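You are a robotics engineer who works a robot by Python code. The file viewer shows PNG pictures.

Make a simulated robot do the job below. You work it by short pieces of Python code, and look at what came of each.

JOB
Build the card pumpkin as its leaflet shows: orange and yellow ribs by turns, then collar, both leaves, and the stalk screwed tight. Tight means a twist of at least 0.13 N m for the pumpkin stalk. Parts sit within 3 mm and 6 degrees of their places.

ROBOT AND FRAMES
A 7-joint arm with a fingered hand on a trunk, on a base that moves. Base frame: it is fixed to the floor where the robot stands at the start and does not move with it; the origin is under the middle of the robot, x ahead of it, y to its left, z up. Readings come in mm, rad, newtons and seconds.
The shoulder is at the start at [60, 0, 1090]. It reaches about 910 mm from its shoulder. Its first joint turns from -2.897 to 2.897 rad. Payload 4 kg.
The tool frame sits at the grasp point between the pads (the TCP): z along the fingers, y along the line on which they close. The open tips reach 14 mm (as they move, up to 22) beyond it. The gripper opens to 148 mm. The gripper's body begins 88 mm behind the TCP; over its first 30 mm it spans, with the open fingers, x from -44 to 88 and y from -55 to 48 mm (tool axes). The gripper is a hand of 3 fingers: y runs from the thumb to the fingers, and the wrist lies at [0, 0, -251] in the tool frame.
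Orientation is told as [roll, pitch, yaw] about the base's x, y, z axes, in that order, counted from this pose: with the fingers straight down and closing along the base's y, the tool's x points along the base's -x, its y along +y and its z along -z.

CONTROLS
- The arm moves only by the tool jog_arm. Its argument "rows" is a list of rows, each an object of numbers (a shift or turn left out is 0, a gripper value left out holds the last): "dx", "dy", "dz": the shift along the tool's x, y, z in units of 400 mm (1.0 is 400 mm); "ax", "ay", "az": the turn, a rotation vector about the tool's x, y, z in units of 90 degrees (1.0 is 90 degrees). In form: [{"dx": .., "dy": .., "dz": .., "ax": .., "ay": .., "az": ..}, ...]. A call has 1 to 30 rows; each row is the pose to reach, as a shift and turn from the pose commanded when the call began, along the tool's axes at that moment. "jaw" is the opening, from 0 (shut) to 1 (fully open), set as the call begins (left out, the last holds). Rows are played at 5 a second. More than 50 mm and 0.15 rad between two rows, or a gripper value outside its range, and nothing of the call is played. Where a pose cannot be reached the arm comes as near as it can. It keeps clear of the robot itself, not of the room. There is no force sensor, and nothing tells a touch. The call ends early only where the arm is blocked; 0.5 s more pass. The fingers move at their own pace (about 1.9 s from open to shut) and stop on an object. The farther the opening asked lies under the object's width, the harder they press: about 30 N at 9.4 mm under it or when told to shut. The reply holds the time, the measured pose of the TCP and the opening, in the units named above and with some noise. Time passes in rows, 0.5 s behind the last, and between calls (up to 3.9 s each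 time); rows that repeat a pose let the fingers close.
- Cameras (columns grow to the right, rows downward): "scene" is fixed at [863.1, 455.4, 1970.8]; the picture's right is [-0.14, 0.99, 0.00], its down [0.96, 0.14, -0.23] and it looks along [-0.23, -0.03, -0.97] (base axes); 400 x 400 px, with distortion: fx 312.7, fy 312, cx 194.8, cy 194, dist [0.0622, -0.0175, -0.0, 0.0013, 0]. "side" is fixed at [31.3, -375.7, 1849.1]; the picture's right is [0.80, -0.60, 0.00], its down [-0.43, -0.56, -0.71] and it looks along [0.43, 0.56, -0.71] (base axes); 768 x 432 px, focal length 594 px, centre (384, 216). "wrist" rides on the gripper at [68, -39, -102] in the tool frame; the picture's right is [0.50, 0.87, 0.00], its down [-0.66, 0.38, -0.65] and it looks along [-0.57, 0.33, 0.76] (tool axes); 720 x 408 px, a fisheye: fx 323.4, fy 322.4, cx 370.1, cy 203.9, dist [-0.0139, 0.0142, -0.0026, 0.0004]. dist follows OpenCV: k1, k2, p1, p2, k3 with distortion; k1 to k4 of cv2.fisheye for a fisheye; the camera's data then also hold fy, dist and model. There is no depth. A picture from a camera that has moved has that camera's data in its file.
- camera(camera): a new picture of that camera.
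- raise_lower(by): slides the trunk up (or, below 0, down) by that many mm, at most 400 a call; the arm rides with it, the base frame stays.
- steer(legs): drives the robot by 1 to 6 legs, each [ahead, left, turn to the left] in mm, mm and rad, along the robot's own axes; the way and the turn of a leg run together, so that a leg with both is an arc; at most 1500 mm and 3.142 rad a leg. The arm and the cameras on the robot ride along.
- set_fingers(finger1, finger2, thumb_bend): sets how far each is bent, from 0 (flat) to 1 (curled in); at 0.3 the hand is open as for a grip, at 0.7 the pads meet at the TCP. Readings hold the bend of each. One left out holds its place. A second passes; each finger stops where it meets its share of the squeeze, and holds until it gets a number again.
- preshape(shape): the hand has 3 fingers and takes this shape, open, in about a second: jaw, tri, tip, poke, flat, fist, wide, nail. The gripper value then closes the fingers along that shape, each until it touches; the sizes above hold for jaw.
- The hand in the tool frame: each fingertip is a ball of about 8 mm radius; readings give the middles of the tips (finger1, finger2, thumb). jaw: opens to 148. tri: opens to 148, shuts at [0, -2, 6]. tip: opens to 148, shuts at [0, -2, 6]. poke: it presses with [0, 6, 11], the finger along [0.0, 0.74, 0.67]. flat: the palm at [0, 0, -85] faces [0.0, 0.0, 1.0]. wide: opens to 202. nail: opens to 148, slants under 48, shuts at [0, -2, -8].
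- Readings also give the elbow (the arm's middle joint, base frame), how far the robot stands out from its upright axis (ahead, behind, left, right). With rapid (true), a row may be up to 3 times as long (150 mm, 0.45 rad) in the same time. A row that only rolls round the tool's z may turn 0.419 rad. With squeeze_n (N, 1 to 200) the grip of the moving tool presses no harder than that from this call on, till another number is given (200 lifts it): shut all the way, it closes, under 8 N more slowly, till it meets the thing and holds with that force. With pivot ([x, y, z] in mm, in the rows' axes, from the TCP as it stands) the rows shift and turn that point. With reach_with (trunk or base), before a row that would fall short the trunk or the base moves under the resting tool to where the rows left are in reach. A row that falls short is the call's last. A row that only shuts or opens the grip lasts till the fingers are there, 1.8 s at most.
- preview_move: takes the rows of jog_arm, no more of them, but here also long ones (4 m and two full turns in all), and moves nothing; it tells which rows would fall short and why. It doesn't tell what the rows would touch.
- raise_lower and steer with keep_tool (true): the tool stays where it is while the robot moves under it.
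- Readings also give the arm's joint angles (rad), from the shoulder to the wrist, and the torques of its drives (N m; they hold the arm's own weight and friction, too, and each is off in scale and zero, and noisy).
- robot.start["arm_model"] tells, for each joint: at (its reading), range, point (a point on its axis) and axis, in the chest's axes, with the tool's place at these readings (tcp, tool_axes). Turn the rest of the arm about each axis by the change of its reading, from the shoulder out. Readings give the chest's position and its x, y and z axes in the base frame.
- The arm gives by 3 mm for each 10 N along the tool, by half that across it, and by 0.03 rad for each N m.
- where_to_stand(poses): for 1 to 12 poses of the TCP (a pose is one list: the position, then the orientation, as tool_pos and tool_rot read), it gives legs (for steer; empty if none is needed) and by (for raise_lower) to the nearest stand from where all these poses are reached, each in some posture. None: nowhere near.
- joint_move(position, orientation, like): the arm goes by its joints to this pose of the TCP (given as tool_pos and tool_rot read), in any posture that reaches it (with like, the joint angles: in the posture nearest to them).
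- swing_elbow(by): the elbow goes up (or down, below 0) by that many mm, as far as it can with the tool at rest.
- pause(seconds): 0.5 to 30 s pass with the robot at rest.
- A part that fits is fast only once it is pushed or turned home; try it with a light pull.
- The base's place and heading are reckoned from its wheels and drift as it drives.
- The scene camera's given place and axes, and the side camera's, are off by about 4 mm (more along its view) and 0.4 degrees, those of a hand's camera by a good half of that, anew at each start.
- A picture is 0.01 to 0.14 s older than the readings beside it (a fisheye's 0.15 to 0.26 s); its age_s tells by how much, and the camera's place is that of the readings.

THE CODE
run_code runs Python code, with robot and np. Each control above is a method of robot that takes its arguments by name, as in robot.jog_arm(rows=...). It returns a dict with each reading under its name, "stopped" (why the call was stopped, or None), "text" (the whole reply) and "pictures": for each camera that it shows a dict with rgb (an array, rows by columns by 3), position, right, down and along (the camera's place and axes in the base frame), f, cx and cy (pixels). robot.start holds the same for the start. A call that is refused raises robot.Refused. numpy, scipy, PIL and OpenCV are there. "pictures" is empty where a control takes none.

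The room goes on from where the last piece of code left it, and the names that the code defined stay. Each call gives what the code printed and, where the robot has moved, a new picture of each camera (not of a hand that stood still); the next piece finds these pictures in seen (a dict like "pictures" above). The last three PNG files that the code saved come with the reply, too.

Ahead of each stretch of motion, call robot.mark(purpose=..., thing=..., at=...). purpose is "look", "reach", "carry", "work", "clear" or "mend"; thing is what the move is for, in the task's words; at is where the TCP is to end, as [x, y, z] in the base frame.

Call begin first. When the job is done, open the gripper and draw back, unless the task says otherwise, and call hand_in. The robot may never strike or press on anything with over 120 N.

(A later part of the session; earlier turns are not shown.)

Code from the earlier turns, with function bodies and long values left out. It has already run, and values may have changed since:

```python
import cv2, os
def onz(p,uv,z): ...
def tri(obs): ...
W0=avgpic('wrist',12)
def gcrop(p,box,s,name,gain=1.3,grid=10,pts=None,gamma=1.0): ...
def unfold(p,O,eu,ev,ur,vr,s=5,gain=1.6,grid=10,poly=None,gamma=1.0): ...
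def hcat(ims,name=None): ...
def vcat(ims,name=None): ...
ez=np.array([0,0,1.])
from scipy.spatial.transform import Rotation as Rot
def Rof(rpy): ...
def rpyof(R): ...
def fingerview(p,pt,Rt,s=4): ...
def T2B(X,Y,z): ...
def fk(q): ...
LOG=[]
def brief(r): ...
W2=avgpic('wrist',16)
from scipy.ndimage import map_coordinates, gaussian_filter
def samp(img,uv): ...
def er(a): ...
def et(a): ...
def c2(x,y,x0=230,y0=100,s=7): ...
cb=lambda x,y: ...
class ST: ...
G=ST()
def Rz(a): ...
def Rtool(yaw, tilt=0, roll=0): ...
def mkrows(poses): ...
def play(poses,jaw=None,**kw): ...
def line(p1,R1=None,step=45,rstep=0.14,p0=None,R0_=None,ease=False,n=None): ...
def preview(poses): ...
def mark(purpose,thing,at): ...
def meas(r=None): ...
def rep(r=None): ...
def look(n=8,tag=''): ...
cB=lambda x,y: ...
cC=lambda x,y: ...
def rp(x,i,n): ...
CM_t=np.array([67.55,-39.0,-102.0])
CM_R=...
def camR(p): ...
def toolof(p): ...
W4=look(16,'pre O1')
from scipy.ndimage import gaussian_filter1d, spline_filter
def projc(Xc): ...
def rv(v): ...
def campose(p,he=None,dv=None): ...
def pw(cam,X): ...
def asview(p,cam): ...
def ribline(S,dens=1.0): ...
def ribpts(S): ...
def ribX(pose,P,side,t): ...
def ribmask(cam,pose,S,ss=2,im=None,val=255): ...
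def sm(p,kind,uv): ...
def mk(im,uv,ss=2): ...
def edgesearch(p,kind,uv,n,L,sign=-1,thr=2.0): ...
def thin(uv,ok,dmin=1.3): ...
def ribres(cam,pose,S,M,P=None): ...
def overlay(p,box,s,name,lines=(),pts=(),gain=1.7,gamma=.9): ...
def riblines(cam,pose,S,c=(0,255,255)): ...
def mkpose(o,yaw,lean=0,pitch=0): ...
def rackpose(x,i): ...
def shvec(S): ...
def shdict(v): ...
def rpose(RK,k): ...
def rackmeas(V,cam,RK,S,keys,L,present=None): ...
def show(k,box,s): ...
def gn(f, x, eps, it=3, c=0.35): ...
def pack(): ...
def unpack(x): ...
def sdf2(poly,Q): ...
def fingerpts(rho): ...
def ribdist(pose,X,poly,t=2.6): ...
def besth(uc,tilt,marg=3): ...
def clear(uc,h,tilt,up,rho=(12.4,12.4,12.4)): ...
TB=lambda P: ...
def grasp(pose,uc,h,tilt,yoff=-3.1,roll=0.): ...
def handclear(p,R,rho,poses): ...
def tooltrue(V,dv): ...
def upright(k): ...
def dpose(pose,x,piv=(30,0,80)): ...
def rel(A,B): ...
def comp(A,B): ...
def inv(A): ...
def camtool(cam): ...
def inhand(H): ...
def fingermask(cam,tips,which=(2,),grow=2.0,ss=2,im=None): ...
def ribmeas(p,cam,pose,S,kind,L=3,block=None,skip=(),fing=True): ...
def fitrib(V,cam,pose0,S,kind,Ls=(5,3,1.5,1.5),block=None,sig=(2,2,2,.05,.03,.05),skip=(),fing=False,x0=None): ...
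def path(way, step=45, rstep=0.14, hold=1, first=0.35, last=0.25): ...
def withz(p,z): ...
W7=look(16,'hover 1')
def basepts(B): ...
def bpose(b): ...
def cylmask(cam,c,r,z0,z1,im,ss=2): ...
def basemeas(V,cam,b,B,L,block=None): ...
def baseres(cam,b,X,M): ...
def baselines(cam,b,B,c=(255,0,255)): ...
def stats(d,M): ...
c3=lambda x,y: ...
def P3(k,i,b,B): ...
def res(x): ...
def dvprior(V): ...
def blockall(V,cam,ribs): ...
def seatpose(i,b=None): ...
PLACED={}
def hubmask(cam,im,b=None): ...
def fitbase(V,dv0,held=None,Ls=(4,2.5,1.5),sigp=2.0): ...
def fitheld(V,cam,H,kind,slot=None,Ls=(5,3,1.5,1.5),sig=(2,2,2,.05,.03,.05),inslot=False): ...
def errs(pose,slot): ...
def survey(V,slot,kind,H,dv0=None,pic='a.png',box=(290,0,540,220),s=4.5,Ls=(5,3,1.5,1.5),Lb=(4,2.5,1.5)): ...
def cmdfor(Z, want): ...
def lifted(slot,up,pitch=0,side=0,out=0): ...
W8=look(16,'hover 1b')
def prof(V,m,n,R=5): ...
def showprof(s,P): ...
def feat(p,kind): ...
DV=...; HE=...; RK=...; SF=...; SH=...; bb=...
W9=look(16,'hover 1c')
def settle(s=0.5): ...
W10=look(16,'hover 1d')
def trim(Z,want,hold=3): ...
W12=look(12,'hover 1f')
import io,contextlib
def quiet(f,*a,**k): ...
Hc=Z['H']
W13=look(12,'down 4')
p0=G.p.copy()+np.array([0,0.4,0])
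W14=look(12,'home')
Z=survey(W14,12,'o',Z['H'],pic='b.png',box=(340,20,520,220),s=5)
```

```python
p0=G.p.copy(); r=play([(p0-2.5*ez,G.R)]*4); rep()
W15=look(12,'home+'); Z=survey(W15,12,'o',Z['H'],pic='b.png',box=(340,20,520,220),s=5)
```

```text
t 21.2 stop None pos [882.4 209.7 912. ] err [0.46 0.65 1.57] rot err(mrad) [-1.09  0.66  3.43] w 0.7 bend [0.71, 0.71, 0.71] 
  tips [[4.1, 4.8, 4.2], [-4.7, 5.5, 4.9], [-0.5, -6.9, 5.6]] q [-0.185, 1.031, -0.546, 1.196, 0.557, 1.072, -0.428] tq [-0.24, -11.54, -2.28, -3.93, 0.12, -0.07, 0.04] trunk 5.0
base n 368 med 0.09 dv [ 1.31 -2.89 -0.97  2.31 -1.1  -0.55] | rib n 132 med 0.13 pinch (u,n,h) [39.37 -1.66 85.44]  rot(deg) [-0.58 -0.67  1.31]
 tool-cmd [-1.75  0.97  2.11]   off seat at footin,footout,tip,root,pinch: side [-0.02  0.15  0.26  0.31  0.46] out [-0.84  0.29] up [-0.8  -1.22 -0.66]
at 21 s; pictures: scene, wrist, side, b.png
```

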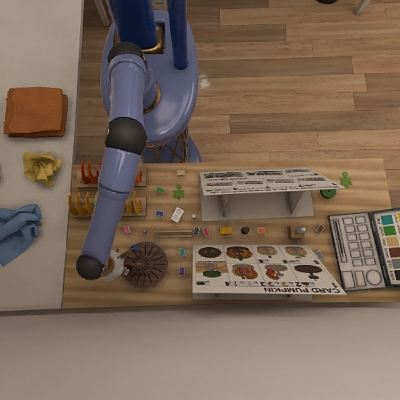

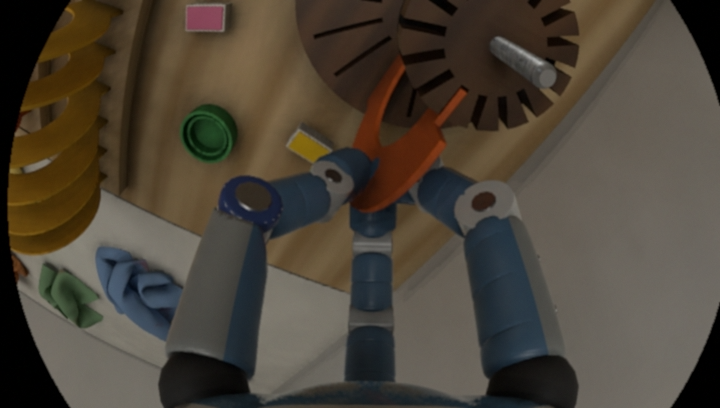

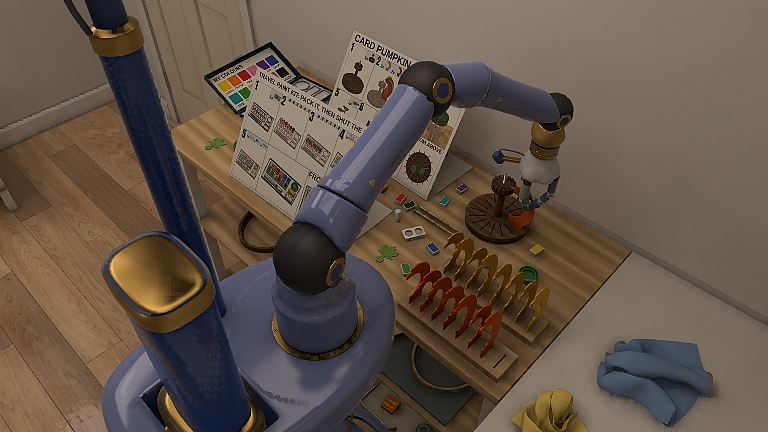

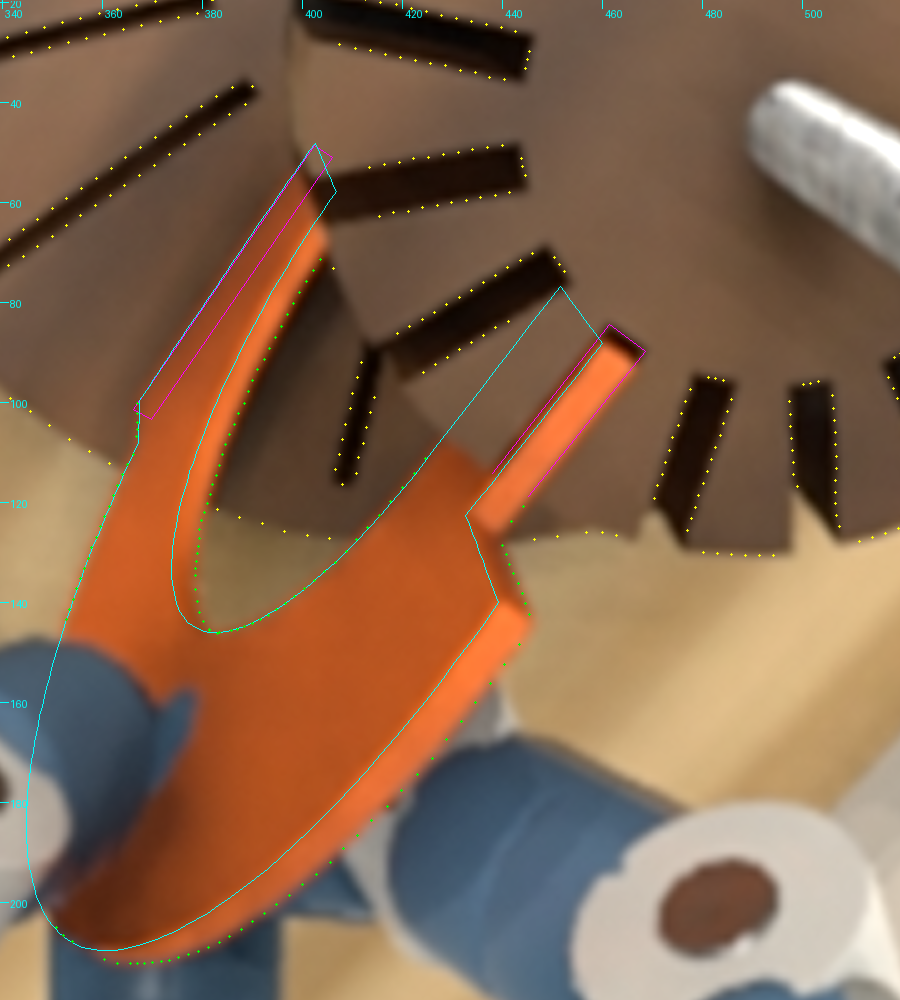

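```python
p0=G.p.copy(); r=play([(p0+5.0*ez,G.R)]*4); rep()
W16=look(12,'pull'); Z=survey(W16,12,'o',Z['H'],pic='b.png',box=(340,20,520,220),s=5)
```

```text
t 22.1 stop None pos [882.8 208.3 916. ] err [ 0.86 -0.75  0.57] rot err(mrad) [-0.26  1.81  5.46] w 0.5 bend [0.71, 0.71, 0.7] 
  tips [[4.1, 4.8, 4.2], [-4.7, 5.5, 4.9], [-0.5, -6.9, 5.6]] q [-0.185, 1.026, -0.548, 1.196, 0.553, 1.079, -0.426] tq [-0.18, -13.08, -2.64, -4.95, 0.12, -0.09, 0.08] trunk 5.0
base n 373 med 0.08 dv [ 0.35 -2.41 -0.38  0.94 -0.92 -0.02] | rib n 140 med 0.10 pinch (u,n,h) [39.38 -1.6  85.58]  rot(deg) [-0.64 -0.95  1.19]
 tool-cmd [-1.62  1.17  0.34]   off seat at footin,footout,tip,root,pinch: side [-0.    0.25  0.23  0.3   0.55] out [-0.58  0.04] up [2.11 1.88 2.19]
at 22 s; pictures: scene, wrist, side, b.png
```

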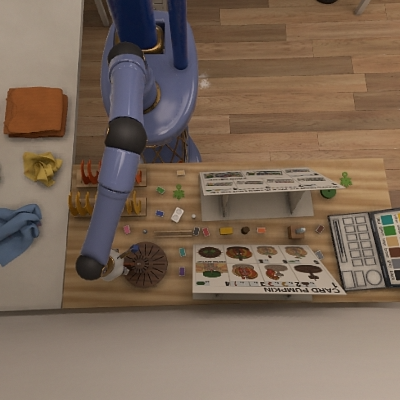

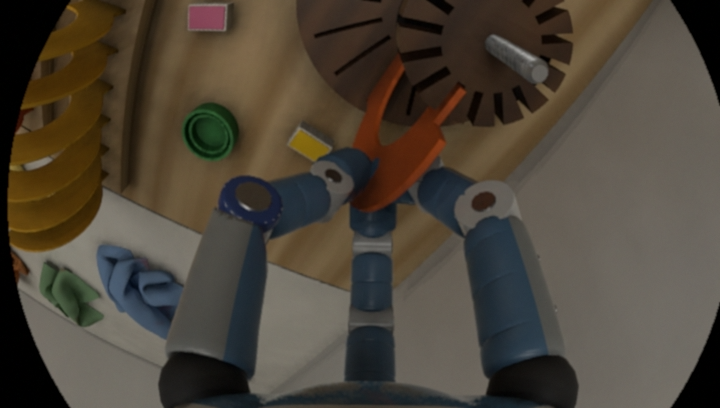

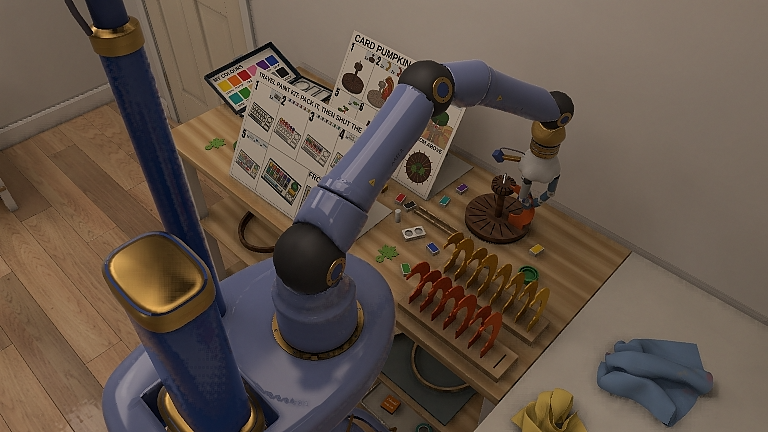

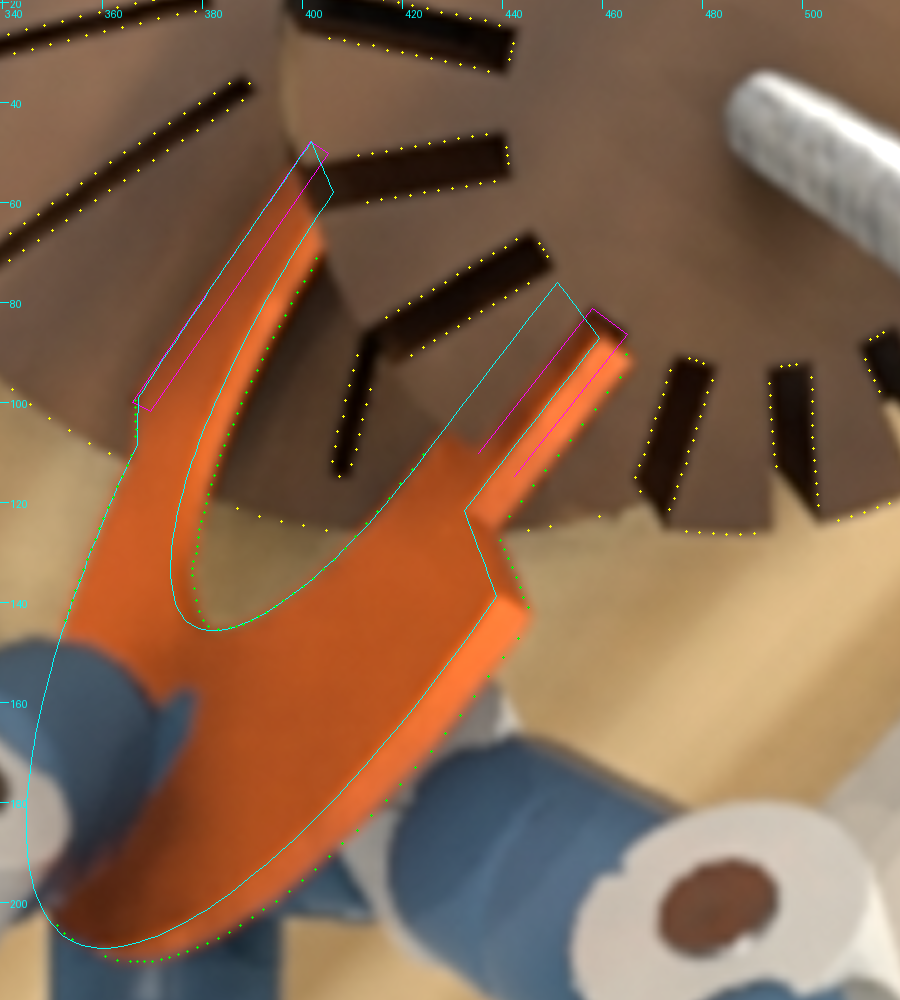

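```python
p0=G.p.copy(); a=bb[3]+12*np.pi/8; p1=p0-0.3*et(a)-0.6*er(a)
r=play([(p1-3.5*ez,G.R)]+[(p1-8.6*ez,G.R)]*4); rep()
W17=look(8,'firm'); Z=survey(W17,12,'o',Z['H'],pic='a.png',box=(340,20,520,220),s=4)
r=play([(p1-0.8*ez,G.R)]*4); rep()
W18=look(8,'pull2'); Z=survey(W18,12,'o',Z['H'],pic=None)
```

```text
t 23.2 stop None pos [882.4 208.8 913.3] err [ 0.84 -0.81  6.47] rot err(mrad) [-0.77 -1.31  2.39] w 1.1 bend [0.71, 0.71, 0.71] 
  tips [[4.1, 4.8, 4.2], [-4.7, 5.5, 4.9], [-0.1, -6.8, 4.7]] q [-0.183, 1.035, -0.543, 1.194, 0.555, 1.068, -0.426] tq [-0.33, -9.26, -1.35, -2.4, 0.17, -0.23, 0.06] trunk 5.0
base n 369 med 0.08 dv [-0.41 -2.11 -0.12  0.11 -1.02 -0.07] | rib n 130 med 0.10 pinch (u,n,h) [39.45 -1.56 84.64]  rot(deg) [-0.43 -0.89  1.01]
 tool-cmd [-1.24  1.14  4.99]   off seat at footin,footout,tip,root,pinch: side [-0.11  0.27  0.12  0.23  0.6 ] out [-1.17 -0.55] up [-0.91 -1.14 -0.83]
t 24.2 stop None pos [881.5 209.4 914.7] err [-0.06 -0.21  0.07] rot err(mrad) [-2.39  2.48  1.48] w 1.0 bend [0.71, 0.71, 0.71] 
  tips [[4.1, 4.8, 4.2], [-4.7, 5.5, 4.9], [-0.1, -6.8, 4.7]] q [-0.201, 1.033, -0.576, 1.199, 0.581, 1.082, -0.44] tq [0.12, -13.38, -2.96, -5.15, 0.01, 0.17, 0.09] trunk 5.0
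base n 374 med 0.08 dv [ 0.6  -2.97 -1.52  2.06  1.08  1.17] | rib n 140 med 0.10 pinch (u,n,h) [39.32 -1.74 85.56]  rot(deg) [-0.75 -1.31  1.66]
 tool-cmd [-1.97  1.34  0.4 ]   off seat at footin,footout,tip,root,pinch: side [ 0.06 -0.02  0.18  0.16  0.06] out [-0.71 -0.77] up [1.14 1.16 1.13]
at 24 s; pictures: scene, wrist, side, a.png
```

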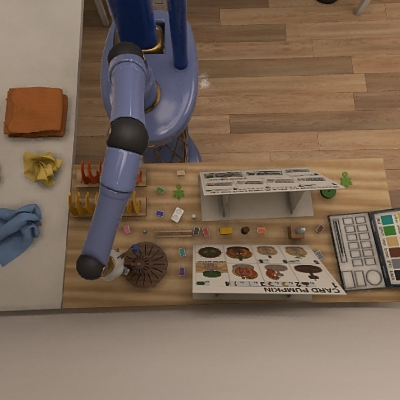

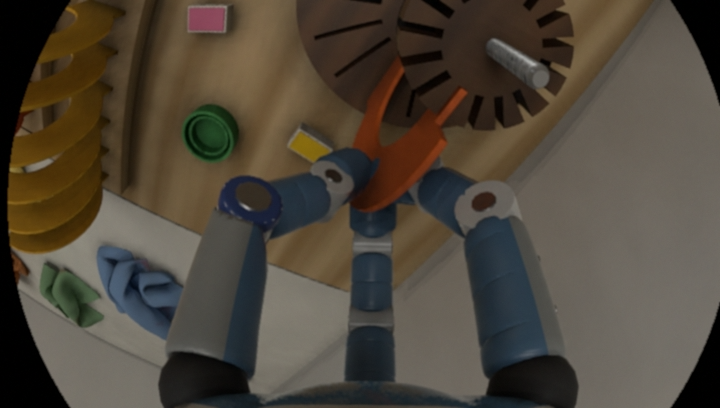

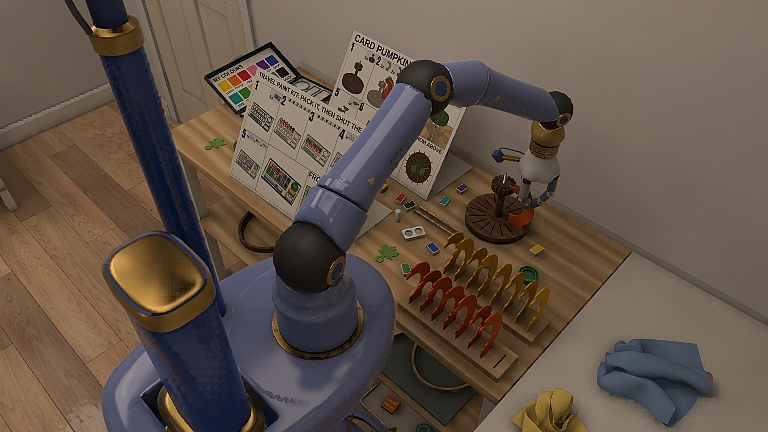

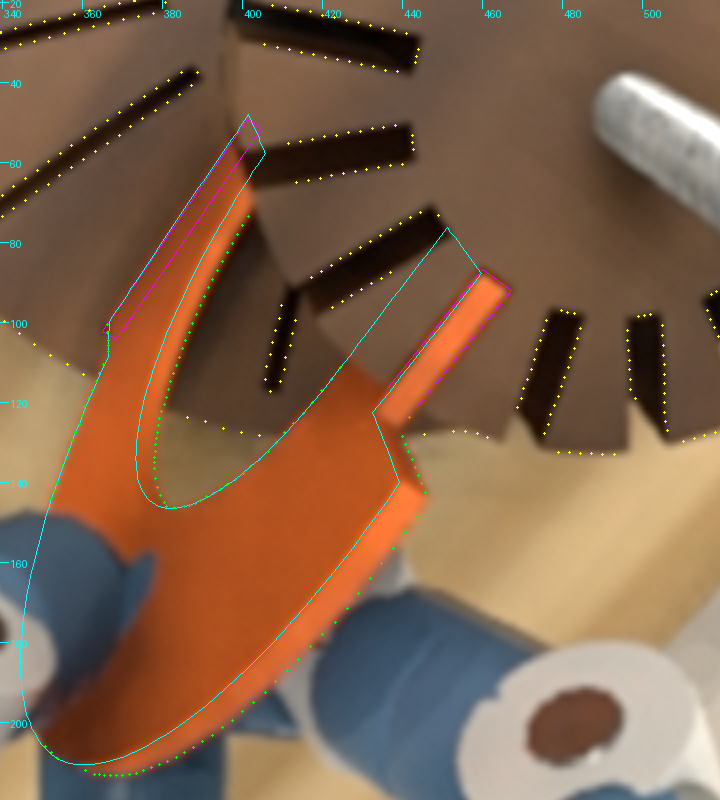

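```python
cam=Z['FB']['cam']; T=camtool(cam); V=asview(W18,cam)
ims=fingerview(V,T[0],T[1],6)
rho=[np.hypot(*t[:2]) for t in W18['r']['fingertips']]; print(rho)
ims[0].save('a.png')
m=fingermask(cam,W18['r']['fingertips'],which=(0,1,2),grow=0); cs,_=cv2.findContours(m,cv2.RETR_LIST,cv2.CHAIN_APPROX_NONE)
overlay(W18,(150,120,570,408),3,'b.png',[((c[:,0]+.5)/2-.5,(255,255,0)) for c in cs])
```

```text
[np.float64(6.312685640834651), np.float64(7.234638899074369), np.float64(6.800735254367721)]
at 24 s; pictures: a.png, b.png
```

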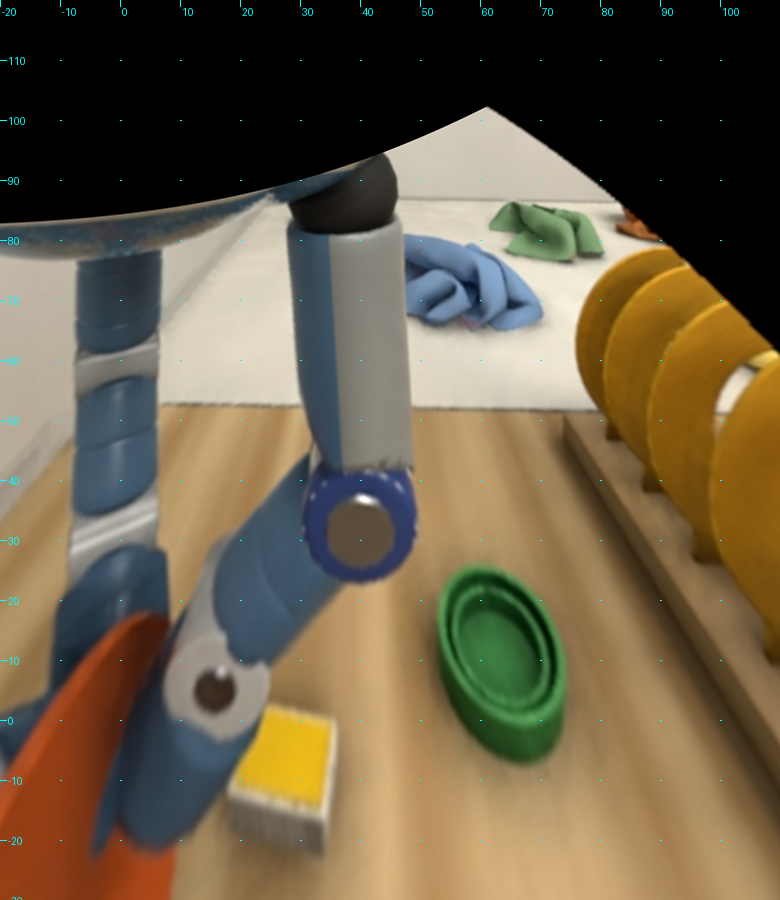

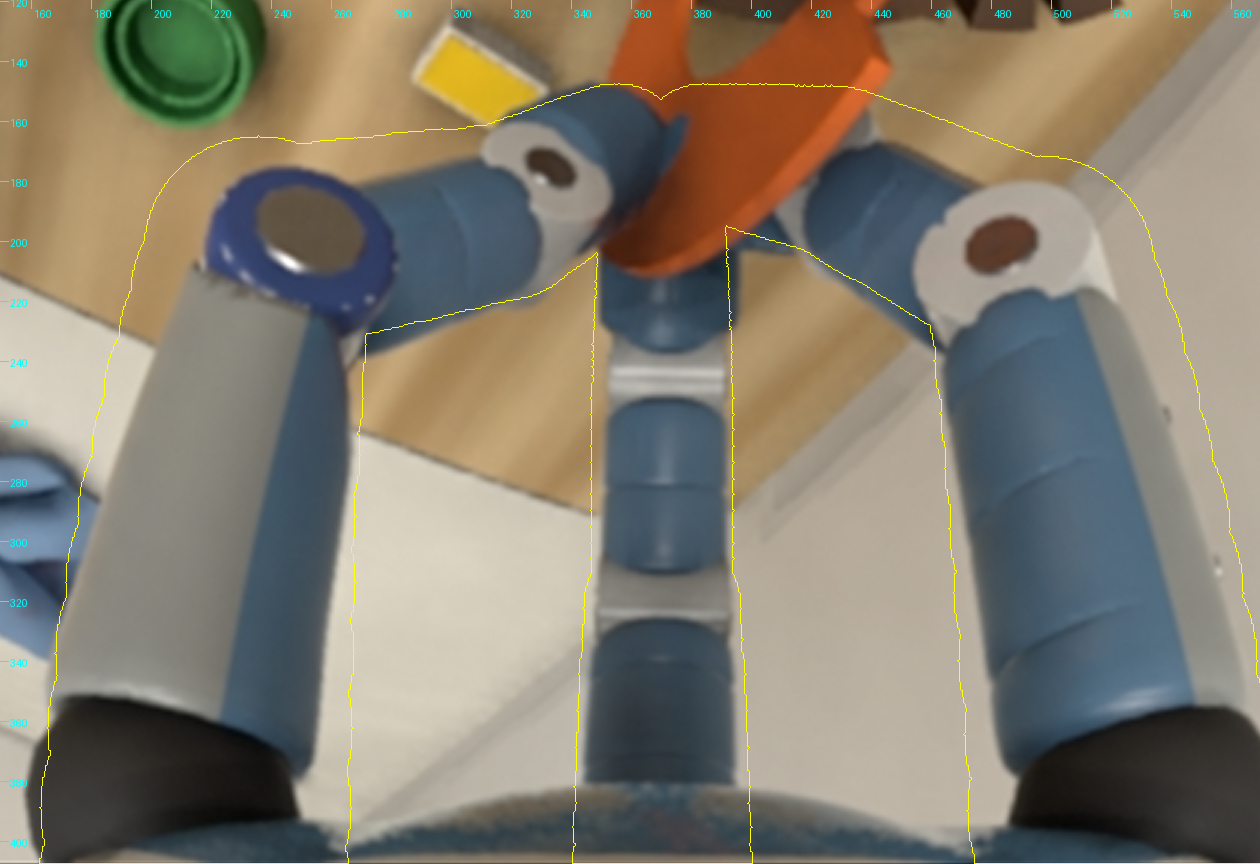

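```python
lib=r'''
def fingerpts(rho):
    out=[]
    for az,r,th in((30,rho[0],0),(150,rho[1],0),(-90,rho[2],1)):
        e=er(np.radians(az)); k=r-17.2
        s1,s2=np.radians((25-(.3 if k<0 else .14)*k,39.5-.285*k) if th else (37.5-.34*k,24.6-.07*k)); l1,l2=(26,31) if th else (24.5,31.7)
        a=np.array([r,5.6]); b=a+l1*np.array([np.sin(s1),-np.cos(s1)]); c=b+l2*np.array([np.sin(s2),-np.cos(s2)]); d=np.array([37,-90.])
        Q=np.vstack([np.linspace(a,b,12),np.linspace(b,c,8),np.linspace(c,d,6)]); rad=np.r_[[8.]*12,[8.4]*8,[9.5]*6]
        out.append((Q[:,:1]*e+Q[:,1:]*np.array([0,0,1.]),rad))
    return out
'''
open('lib11.py','w').write(lib); exec(lib)
poly=ribpts(SF)[0][::2]
def clear(uc,h,tilt,up,rho,y=-1.0):
    R=Rtool(0,np.radians(tilt)); p=np.array([30.2+uc,0,h+up])-R@np.array([0,y,5.6]); o=[]
    for Q,rad in fingerpts(rho):
        X=p+Q@R.T; o.append(min((ribdist(mkpose(30.2*er(a),a),X,poly)-rad).min() for a in np.radians([-22.5,22.5])))
    return np.array(o)
for tilt,uc,h in((0,39,86),(0,41,87),(0,43,85),(5,42,87),(10,43,86),(15,44,85),(20,44,85),(25,45,85),(30,46,84),(40,47,84),(45,48,83)):
    Q=np.array([uc,h+2])+np.outer([-10.7,0,10.7],[np.cos(np.radians(tilt)),-np.sin(np.radians(tilt))])
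    print(tilt,uc,h,'edge',sdf2(poly,Q),'| held',clear(uc,h,tilt,0,(7,7,7)),'thumb out at up 0/3/6',[round(clear(uc,h,tilt,u,(18,18,11))[2],1) for u in(0,3,6)],'f1',round(clear(uc,h,tilt,0,(18,18,11))[0],1),'| jaw .13 shifted 2.5',clear(uc,h,tilt,0,(17.3,17.3,17),-5))
```

```text
0 39 86 edge [ -5.61 -13.44  -4.25] | held [-7.05 14.11 -0.58] thumb out at up 0/3/6 [np.float64(-2.4), np.float64(-0.9), np.float64(0.2)] f1 -9.2 | jaw .13 shifted 2.5 [-8.84 10.02 -2.93]
0 41 87 edge [ -7.78 -11.22  -2.02] | held [-6.19 15.06  1.34] thumb out at up 0/3/6 [np.float64(-0.6), np.float64(0.7), np.float64(1.7)] f1 -9.4 | jaw .13 shifted 2.5 [-9.   10.97 -1.16]
0 43 85 edge [ -8.07 -10.59  -1.12] | held [-5.52 15.86  1.6 ] thumb out at up 0/3/6 [np.float64(-0.2), np.float64(1.3), np.float64(2.3)] f1 -9.3 | jaw .13 shifted 2.5 [-9.29 11.82 -0.65]
5 42 87 edge [ -9.18 -10.39  -1.6 ] | held [-3.48 15.81  3.41] thumb out at up 0/3/6 [np.float64(1.4), np.float64(2.3), np.float64(3.2)] f1 -9.7 | jaw .13 shifted 2.5 [-9.12 11.42  0.43]
10 43 86 edge [ -9.99 -10.09  -1.63] | held [-1.94 16.42  4.88] thumb out at up 0/3/6 [np.float64(2.6), np.float64(3.5), np.float64(4.3)] f1 -8.4 | jaw .13 shifted 2.5 [-9.05 11.75  1.74]
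15 44 85 edge [-10.86  -9.73  -1.67] | held [-0.07 16.99  6.35] thumb out at up 0/3/6 [np.float64(3.9), np.float64(4.6), np.float64(5.3)] f1 -7.0 | jaw .13 shifted 2.5 [-9.18 12.02  2.91]
20 44 85 edge [-11.65  -9.73  -2.26] | held [ 1.47 17.12  7.44] thumb out at up 0/3/6 [np.float64(4.7), np.float64(5.3), np.float64(6.0)] f1 -5.1 | jaw .13 shifted 2.5 [-8.28 11.87  3.67]
25 45 85 edge [-13.24  -8.87  -1.99] | held [ 3.35 17.42  8.8 ] thumb out at up 0/3/6 [np.float64(6.0), np.float64(6.5), np.float64(7.0)] f1 -3.6 | jaw .13 shifted 2.5 [-6.08 12.06  4.86]
30 46 84 edge [-13.23  -8.46  -2.08] | held [ 4.85 17.71  9.87] thumb out at up 0/3/6 [np.float64(7.0), np.float64(7.5), np.float64(7.9)] f1 -1.6 | jaw .13 shifted 2.5 [-4.02 12.21  5.86]
40 47 84 edge [-10.66  -7.57  -2.65] | held [ 7.78 17.86 11.51] thumb out at up 0/3/6 [np.float64(8.5), np.float64(8.8), np.float64(9.1)] f1 2.4 | jaw .13 shifted 2.5 [-0.53 12.02  7.24]
45 48 83 edge [-9.6  -7.14 -2.79] | held [ 9.47 18.11 12.36] thumb out at up 0/3/6 [np.float64(9.3), np.float64(9.5), np.float64(9.8)] f1 4.1 | jaw .13 shifted 2.5 [ 1.03 12.07  7.95]
at 24 s; pictures: none, as the robot has not moved
```

```python
def fingers(a,b,t):
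    r=robot.set_fingers(finger1=a,finger2=b,thumb_bend=t); G.last=r; LOG.append({k:v for k,v in r.items() if k!='pictures'}); return r
mark('clear','orange rib 1',G.p+45*ez)
fingers(0.64,0.64,0.683); rep()
W19=look(8,'released'); Z=survey(W19,12,'o',Z['H'],pic='a.png',box=(340,20,520,220),s=4)
try: print(robot.preview_move(rows=[{'dz':-0.05,'jaw':0.2}])['text'])
except robot.Refused as e: print('refused',e)
```

```text
t 25.2 stop None pos [881.4 209.3 914.8] err [-0.16 -0.31  0.17] rot err(mrad) [0.72 1.97 3.46] w 13.8 bend [0.64, 0.64, 0.67] 
  tips [[17.6, 9.8, 4.7], [-15.9, 10.0, 6.0], [-0.6, -12.4, 6.1]] q [-0.201, 1.033, -0.576, 1.199, 0.581, 1.082, -0.44] tq [-0.05, -13.09, -3.0, -4.68, 0.08, -0.01, 0.04] trunk 5.0
base n 374 med 0.08 dv [ 0.67 -2.95 -0.89  1.88  1.    1.15] | rib n 130 med 0.12 pinch (u,n,h) [39.21 -1.37 88.51]  rot(deg) [-1.02 -1.27  2.22]
 tool-cmd [-1.94  1.25  1.13]   off seat at footin,footout,tip,root,pinch: side [ 0.53  0.05  0.32  0.19 -0.28] out [-0.56 -0.55] up [-1.05 -1.06 -1.05]
refused a row must be an object with the names that the interface gives
at 25 s; pictures: scene, wrist, side, a.png
```

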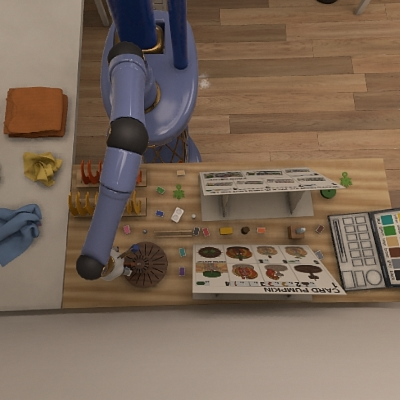

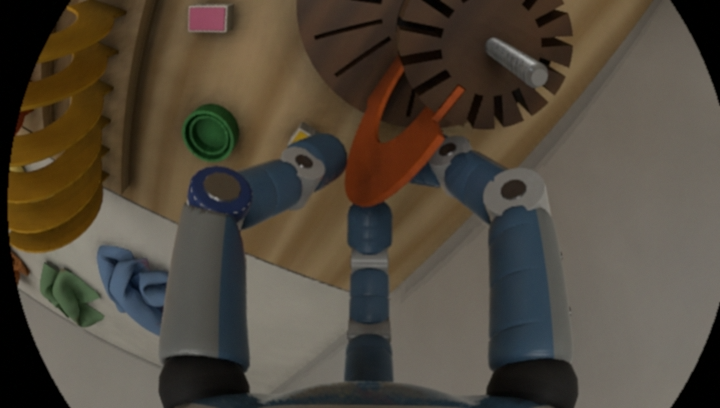

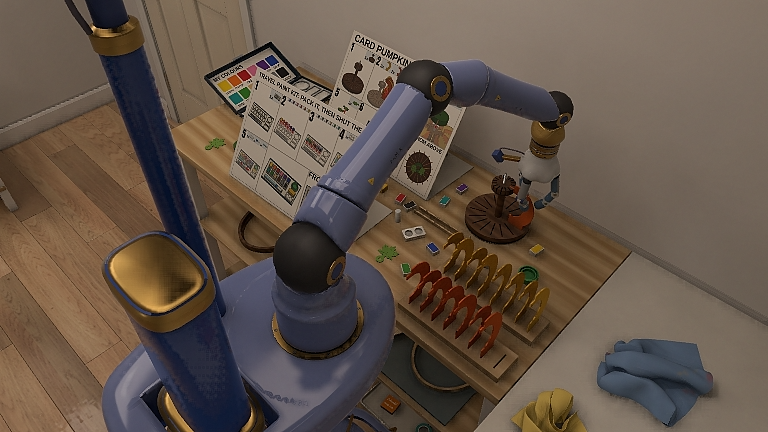

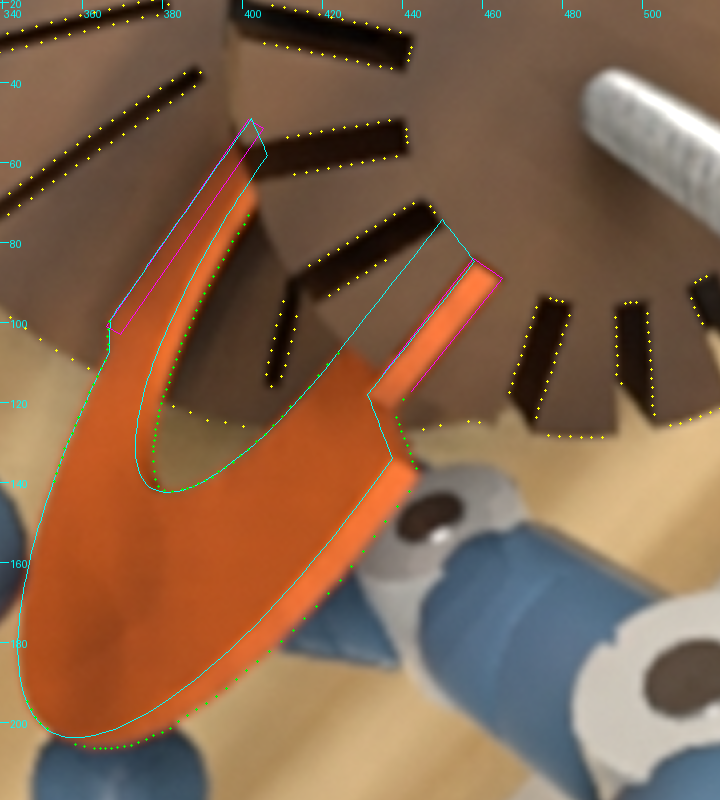

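```python
cam=Z['FB']['cam']; T=camtool(cam); a=fingerview(asview(W19,cam),T[0],T[1],4)
settle(); rep()
W20=look(8,'released rest'); cam=campose(W20); T=camtool(cam); b=fingerview(asview(W20,cam),T[0],T[1],4)
hcat([a[0].crop((0,200,400,600)),a[1].crop((0,200,400,600)),b[0].crop((0,200,400,600)),b[1].crop((0,200,400,600))],'a.png')
print(LOG[-2]['text'])
```

```text
t 25.7 stop None pos [881.5 209.3 914.7] err [-0.06 -0.31  0.07] rot err(mrad) [0.72 1.97 3.46] w 12.9 bend [0.64, 0.64, 0.68] 
  tips [[17.6, 9.8, 4.7], [-17.4, 9.9, 5.6], [0.2, -12.1, 6.0]] q [-0.201, 1.033, -0.576, 1.199, 0.581, 1.082, -0.44] tq [-0.17, -13.19, -2.9, -4.72, 0.05, 0.02, 0.06] trunk 5.0
time_s: 25.2
tool_pos: [881.4, 209.3, 914.8]
tool_rot: [-0.01, 0.023, -1.409]
width: 13.8
shape: fingers
bend: [0.64, 0.64, 0.67]
fingertips: [[17.6, 9.8, 4.7], [-15.9, 10.0, 6.0], [-0.6, -12.4, 6.1]]
joint angles: [-0.201, 1.033, -0.576, 1.199, 0.581, 1.082, -0.44]
joint torques: [-0.05, -13.09, -3.0, -4.68, 0.08, -0.01, 0.04]
elbow: [590.5, 263.6, 1297.5]
trunk travel left (down, up): [-585.0, 5.0]
robot x, y, heading: [237.2, 171.0, 0.148]
stands out: [695.0, 336.0, 335.0, 312.0]
chest position: [239.9, 171.4, 1150.6]
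chest axes: [[0.989, 0.1476, -0.0001], [-0.1476, 0.989, -0.0001], [0.0001, 0.0001, 1.0]]
at 26 s; pictures: scene, wrist, side, a.png
```

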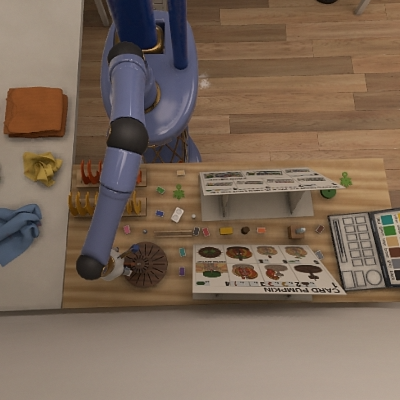

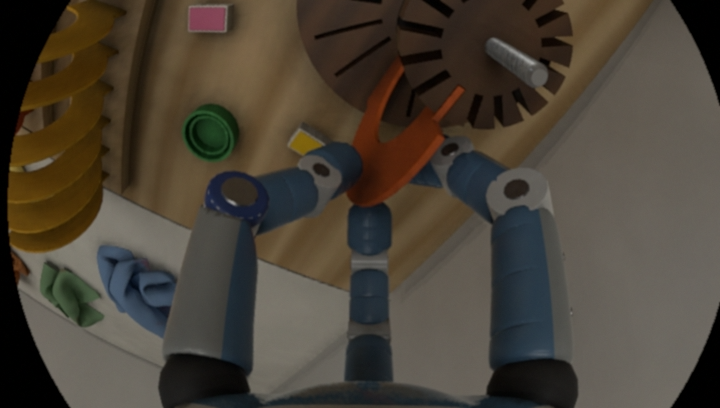

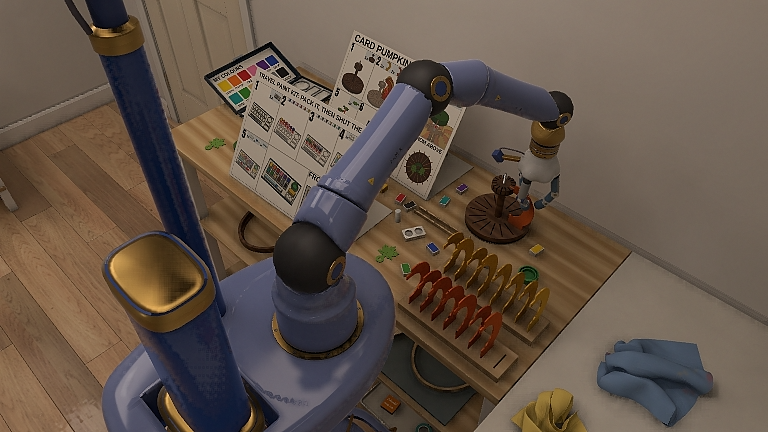

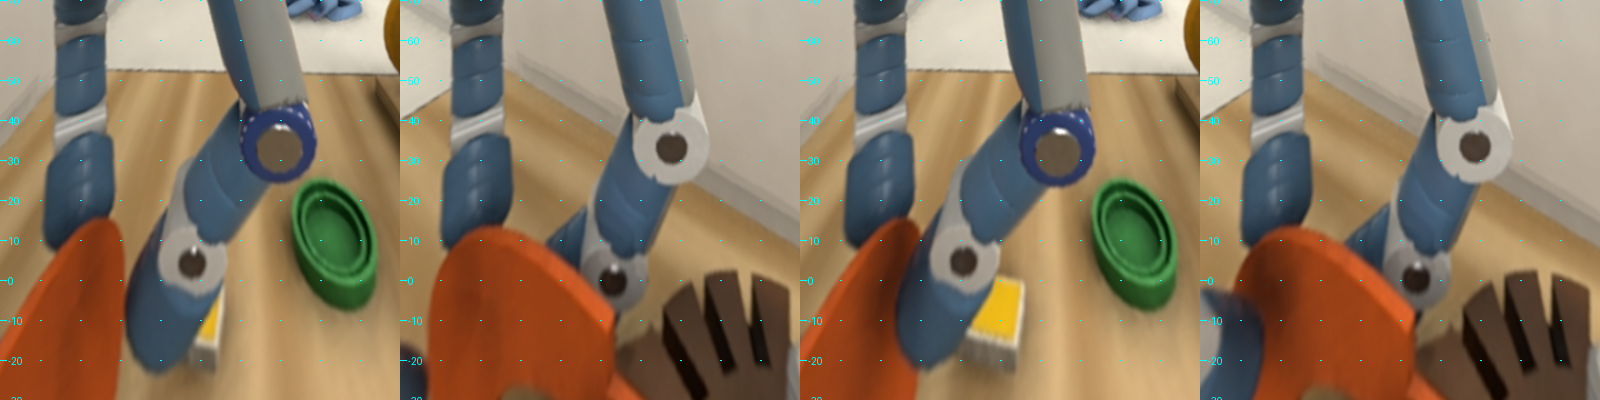

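```python
lib=r'''
LEFT={'o':list(range(1,8)),'y':list(range(8))}
NAME={'o':'orange rib','y':'yellow rib'}
def gpose(po,uc,h,tilt,yoff=-3.1):
    o,R=po; yaw=np.arctan2(R[1,0],R[0,0]); Rt=Rtool(yaw,np.radians(tilt))
    return o+uc*R[:,0]+h*R[:,2]-Rt@np.array([0,yoff,5.6]),Rt
def upright(k):
    c,i=k; r=RK[c]; return mkpose(np.array([*r['o'],RK['z']])+32*i*et(r['a'])+r['j'][i][0]*er(r['a']),r['a'])
def fitrack(V,c,Ls=(5,3,1.5)):
    idx=LEFT[c][:4]; ks=[(c,i) for i in idx]; present=[(q,i) for q in 'oy' for i in LEFT[q]]; dp=dvprior(V)
    def K(x):
        k=dict(RK); k[c]=dict(RK[c]); j=RK[c]['j'].copy(); j[idx,2]=x[6:]; k[c]['j']=j; return k
    best=None; l0=RK[c]['j'][idx,2]
    for l in dict.fromkeys([float(l0[0]),-.028,0.,.028]):
        x=np.r_[dp,l,l0[1:]]
        for L in Ls:
            M=rackmeas(V,campose(V,dv=x[:6]),K(x),SH,ks,L,present); P=ribpts(SH)[0]
            def f(x):
                cam=campose(V,dv=x[:6]); k=K(x)
                return np.concatenate([ribres(cam,rpose(k,q),SH,M[q],P) for q in ks]),np.r_[(x[:3]-dp[:3])/1.5,x[3:6]/.002,x[6:]/.03]
            x,C=gn(f,x,1e-4,2,c=.35 if L<2.5 else 1.5)
        d=f(x)[0]; sc=(np.abs(d[:len(M[ks[0]]['i'])])<.5).sum()
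        if best is None or sc>best[0]: best=(sc,x,M,d)
        if sc>120: break
    sc,x,M,d=best; RK[c]['j'][idx,2]=x[6:]; cam=campose(V,dv=x[:6]); T=camtool(cam)
    print('rack fit: own inliers',sc,'n',len(d),'med %.2f'%np.median(np.abs(d)),'leans',np.degrees(x[6:]),'tool-cmd',T[0]-V['cmd'][0],1e3*Rot.from_matrix(T[1]@V['cmd'][1].T).as_rotvec())
    return dict(T=T,cam=cam,M=M,cmd=V['cmd'],ks=ks,sc=sc)
OFF=np.array([-1.,1.,0.])
def to_rack(c,g,jaw=None,ztr=985,lift=None):
    k=(c,LEFT[c][0]); p,R=gpose(upright(k),*g); pre=p-R[:,2]*0+42*ez-OFF
    mark('reach',NAME[c],p)
    up=withz(G.p,ztr); way=[(up,G.R,18)]
    dy=np.arctan2(*(-G.R[[1,0],0]))
    way+=[(withz(pre,max(ztr,pre[2]+20)),R,40),(pre,R)]
    r=play(path(way,hold=3,first=.3),jaw=jaw); rep(); return look(8,'pre '+c+str(k[1]))
'''
open('lib12.py','w').write(lib); exec(lib)
PLACED[12]='o'; R_IN=30.15
poly=ribpts(SH)[0][::2]
for tl,uc,h in((0,40.5,89),(6,41.5,88.5),(15,43,87),(20,44,86.5),(40,47,85)):
    Q=np.array([uc,h])+np.outer([-10.7,0,10.7],[np.cos(np.radians(tl)),-np.sin(np.radians(tl))]); p,R=gpose(upright(('y',0)),uc,h,tl)
    print(tl,sdf2(poly,Q),'rack nb leaning in',handclear(p,R,[17.3]*3,[rpose(RK,('y',1))]),'pumpkin, opened, up -1/3/6',[clear(uc,h,tl,u,(14.3,14.3,14.3),-3.1)[[0,2]] for u in(-1,3,6)])
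g=(43,87,15)
V=to_rack('y',g,jaw=0.13); FK=fitrack(V,'y')
overlay(V,(300,10,560,260),4,'a.png',sum([riblines(FK['cam'],rpose(RK,k),SH)[1:] for k in FK['ks']],[]),[(FK['M'][k]['m'],(0,255,0)) for k in FK['ks']])
```

```text
0 [ -7.4  -11.64  -2.46] rack nb leaning in [-2.28  7.87 34.34] pumpkin, opened, up -1/3/6 [array([-8.95, -0.82]), array([-8.95,  0.5 ]), array([-8.95,  1.54])]
6 [ -8.61 -11.08  -2.37] rack nb leaning in [-1.9   7.95 34.35] pumpkin, opened, up -1/3/6 [array([-9.09,  0.8 ]), array([-7.75,  2.  ]), array([-7.75,  2.89])]
15 [-10.09 -10.59  -2.59] rack nb leaning in [-1.07  7.95 34.39] pumpkin, opened, up -1/3/6 [array([-6.75,  2.92]), array([-5.75,  3.82]), array([-4.4 ,  4.52])]
20 [-11.33  -9.98  -2.45] rack nb leaning in [-0.46  8.01 34.41] pumpkin, opened, up -1/3/6 [array([-4.51,  4.16]), array([-3.84,  4.95]), array([-2.21,  5.53])]
40 [-11.3   -8.03  -2.94] rack nb leaning in [ 2.65  7.86 34.45] pumpkin, opened, up -1/3/6 [array([2.67, 7.71]), array([3.55, 8.09]), array([4.21, 8.4 ])]
t 29.5 stop None pos [724.5   9.7 950.8] err [ 1.48 -1.61 -0.27] rot err(mrad) [ 0.28 -1.78 -0.37] w 20.1 bend [0.65, 0.65, 0.65] 
  tips [[15.0, 9.6, 4.5], [-15.5, 8.7, 5.1], [-0.3, -17.8, 6.0]] q [0.211, 0.745, -0.363, 1.587, 0.129, 1.077, -2.168] tq [-0.54, -11.43, -1.7, -4.6, -0.18, 0.2, 0.12] trunk 5.0
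rack fit: own inliers 160 n 386 med 0.17 leans [ 1.79 -1.25 -1.25 -1.21] tool-cmd [-1.74 -3.53  0.01] [-4.17  0.04  1.11]
at 30 s; pictures: scene, wrist, side, a.png
```

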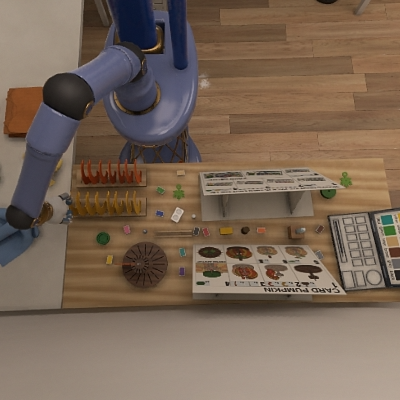

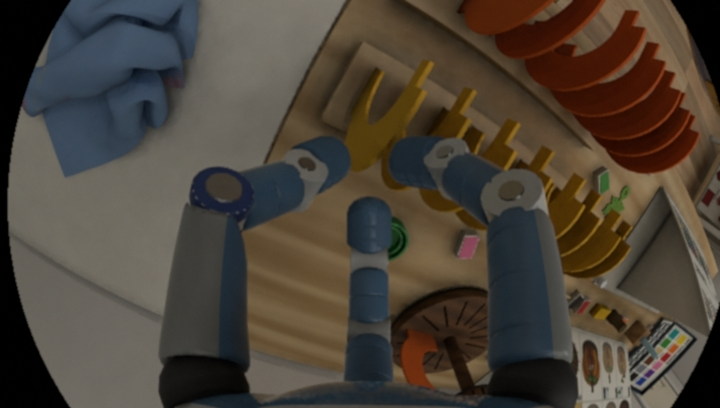

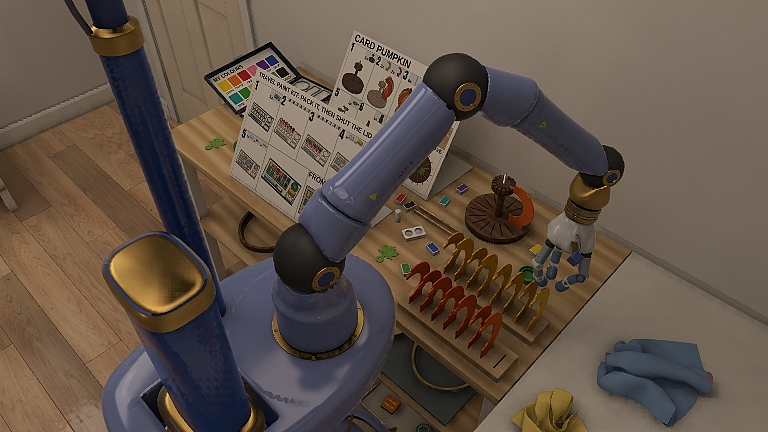

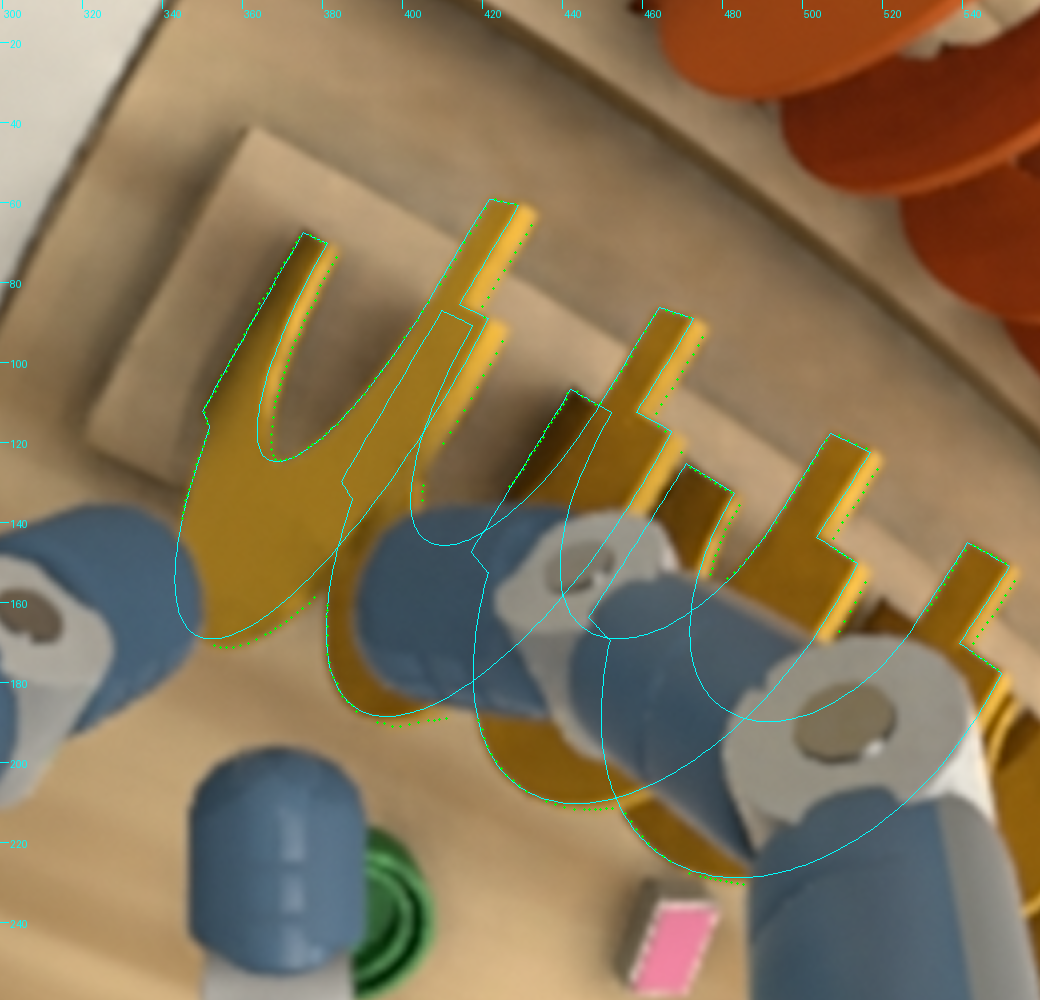

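```python
W0['r']=robot.start; W2['r']=LOG[1]
def tipfit(Vs):
    for V in Vs:
        if 'Fb' not in V:
            I=V['f32'].astype(float); Y=I@[.299,.587,.114]; J=I+(gaussian_filter(Y,1.1)-Y)[...,None]; V['Fb']=J[...,2]-.75*J[...,0]; V['Fbs']=spline_filter(V['Fb'],3)
    x=np.r_[0,0,0,0,0,0,7.5]; out=[]
    for L in(4,3,2):
        obs=[]
        for V in Vs:
            cam=(CM_t+x[:3],rv(x[3:6])@CM_R); tips=np.array(V['r']['fingertips']); FP=fingerpts([np.hypot(*t[:2]) for t in tips])
            for w in range(3):
                c=tips[w]; v=c-cam[0]; d=np.linalg.norm(v); v/=d; ax=FP[w][0][0]-FP[w][0][5]; a=ax-v*(ax@v)
                if np.linalg.norm(a)<.25*np.linalg.norm(ax): continue
                a/=np.linalg.norm(a); b=np.cross(v,a); q=np.radians(np.linspace(-75,75,21))[:,None]; E=a*np.cos(q)+b*np.sin(q)
                uv=pw(cam,c+x[6]*E); n=pw(cam,c+(x[6]+.2)*E)-uv; n/=np.linalg.norm(n,axis=1,keepdims=True)
                dd,g,_,fi,fo=edgesearch(V,'b',uv,n,L,-1,1.0); obs.append((V,c,E[g],(uv+dd[:,None]*n)[g],n[g]))
        def f(x):
            cam=(CM_t+x[:3],rv(x[3:6])@CM_R); return np.concatenate([((pw(cam,c+x[6]*E)-m)*n).sum(1) for V,c,E,m,n in obs])/3,np.r_[x[:3]/2,x[3:6]/.003,(x[6]-8)/1]
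        x,C=gn(f,x,1e-4,3,c=.5)
    print(x*[1,1,1,1e3,1e3,1e3,1],np.sqrt(np.diag(C))*[1,1,1,1e3,1e3,1e3,1],np.median(np.abs(f(x)[0]))*3)
    cam=(CM_t+x[:3],rv(x[3:6])@CM_R)
    return x,[(V,pw(cam,c+x[6]*E),m) for V,c,E,m,n in obs]
xt,ob=tipfit([W0,W2,W4,V])
ims=[overlay(U,box,s,None,[(a,(0,255,255)) for Q,a,m in ob if Q is U],[(m,(0,255,0)) for Q,a,m in ob if Q is U]) for U,box,s in((W2,(140,60,610,330),2.5),(V,(290,120,450,250),5))]
vcat(ims,'a.png'); print('from BA',CM_R@HE[:3],1e3*CM_R@HE[3:])
```

```text
[ 0.23  0.4   0.27  6.71  5.7  -5.06  8.47] [0.3  0.35 0.33 2.37 2.1  1.43 0.08] 0.6682960024091401
from BA [ 2.57 -1.12 -0.72] [ 3.64 -1.   -0.48]
at 30 s; pictures: a.png
```

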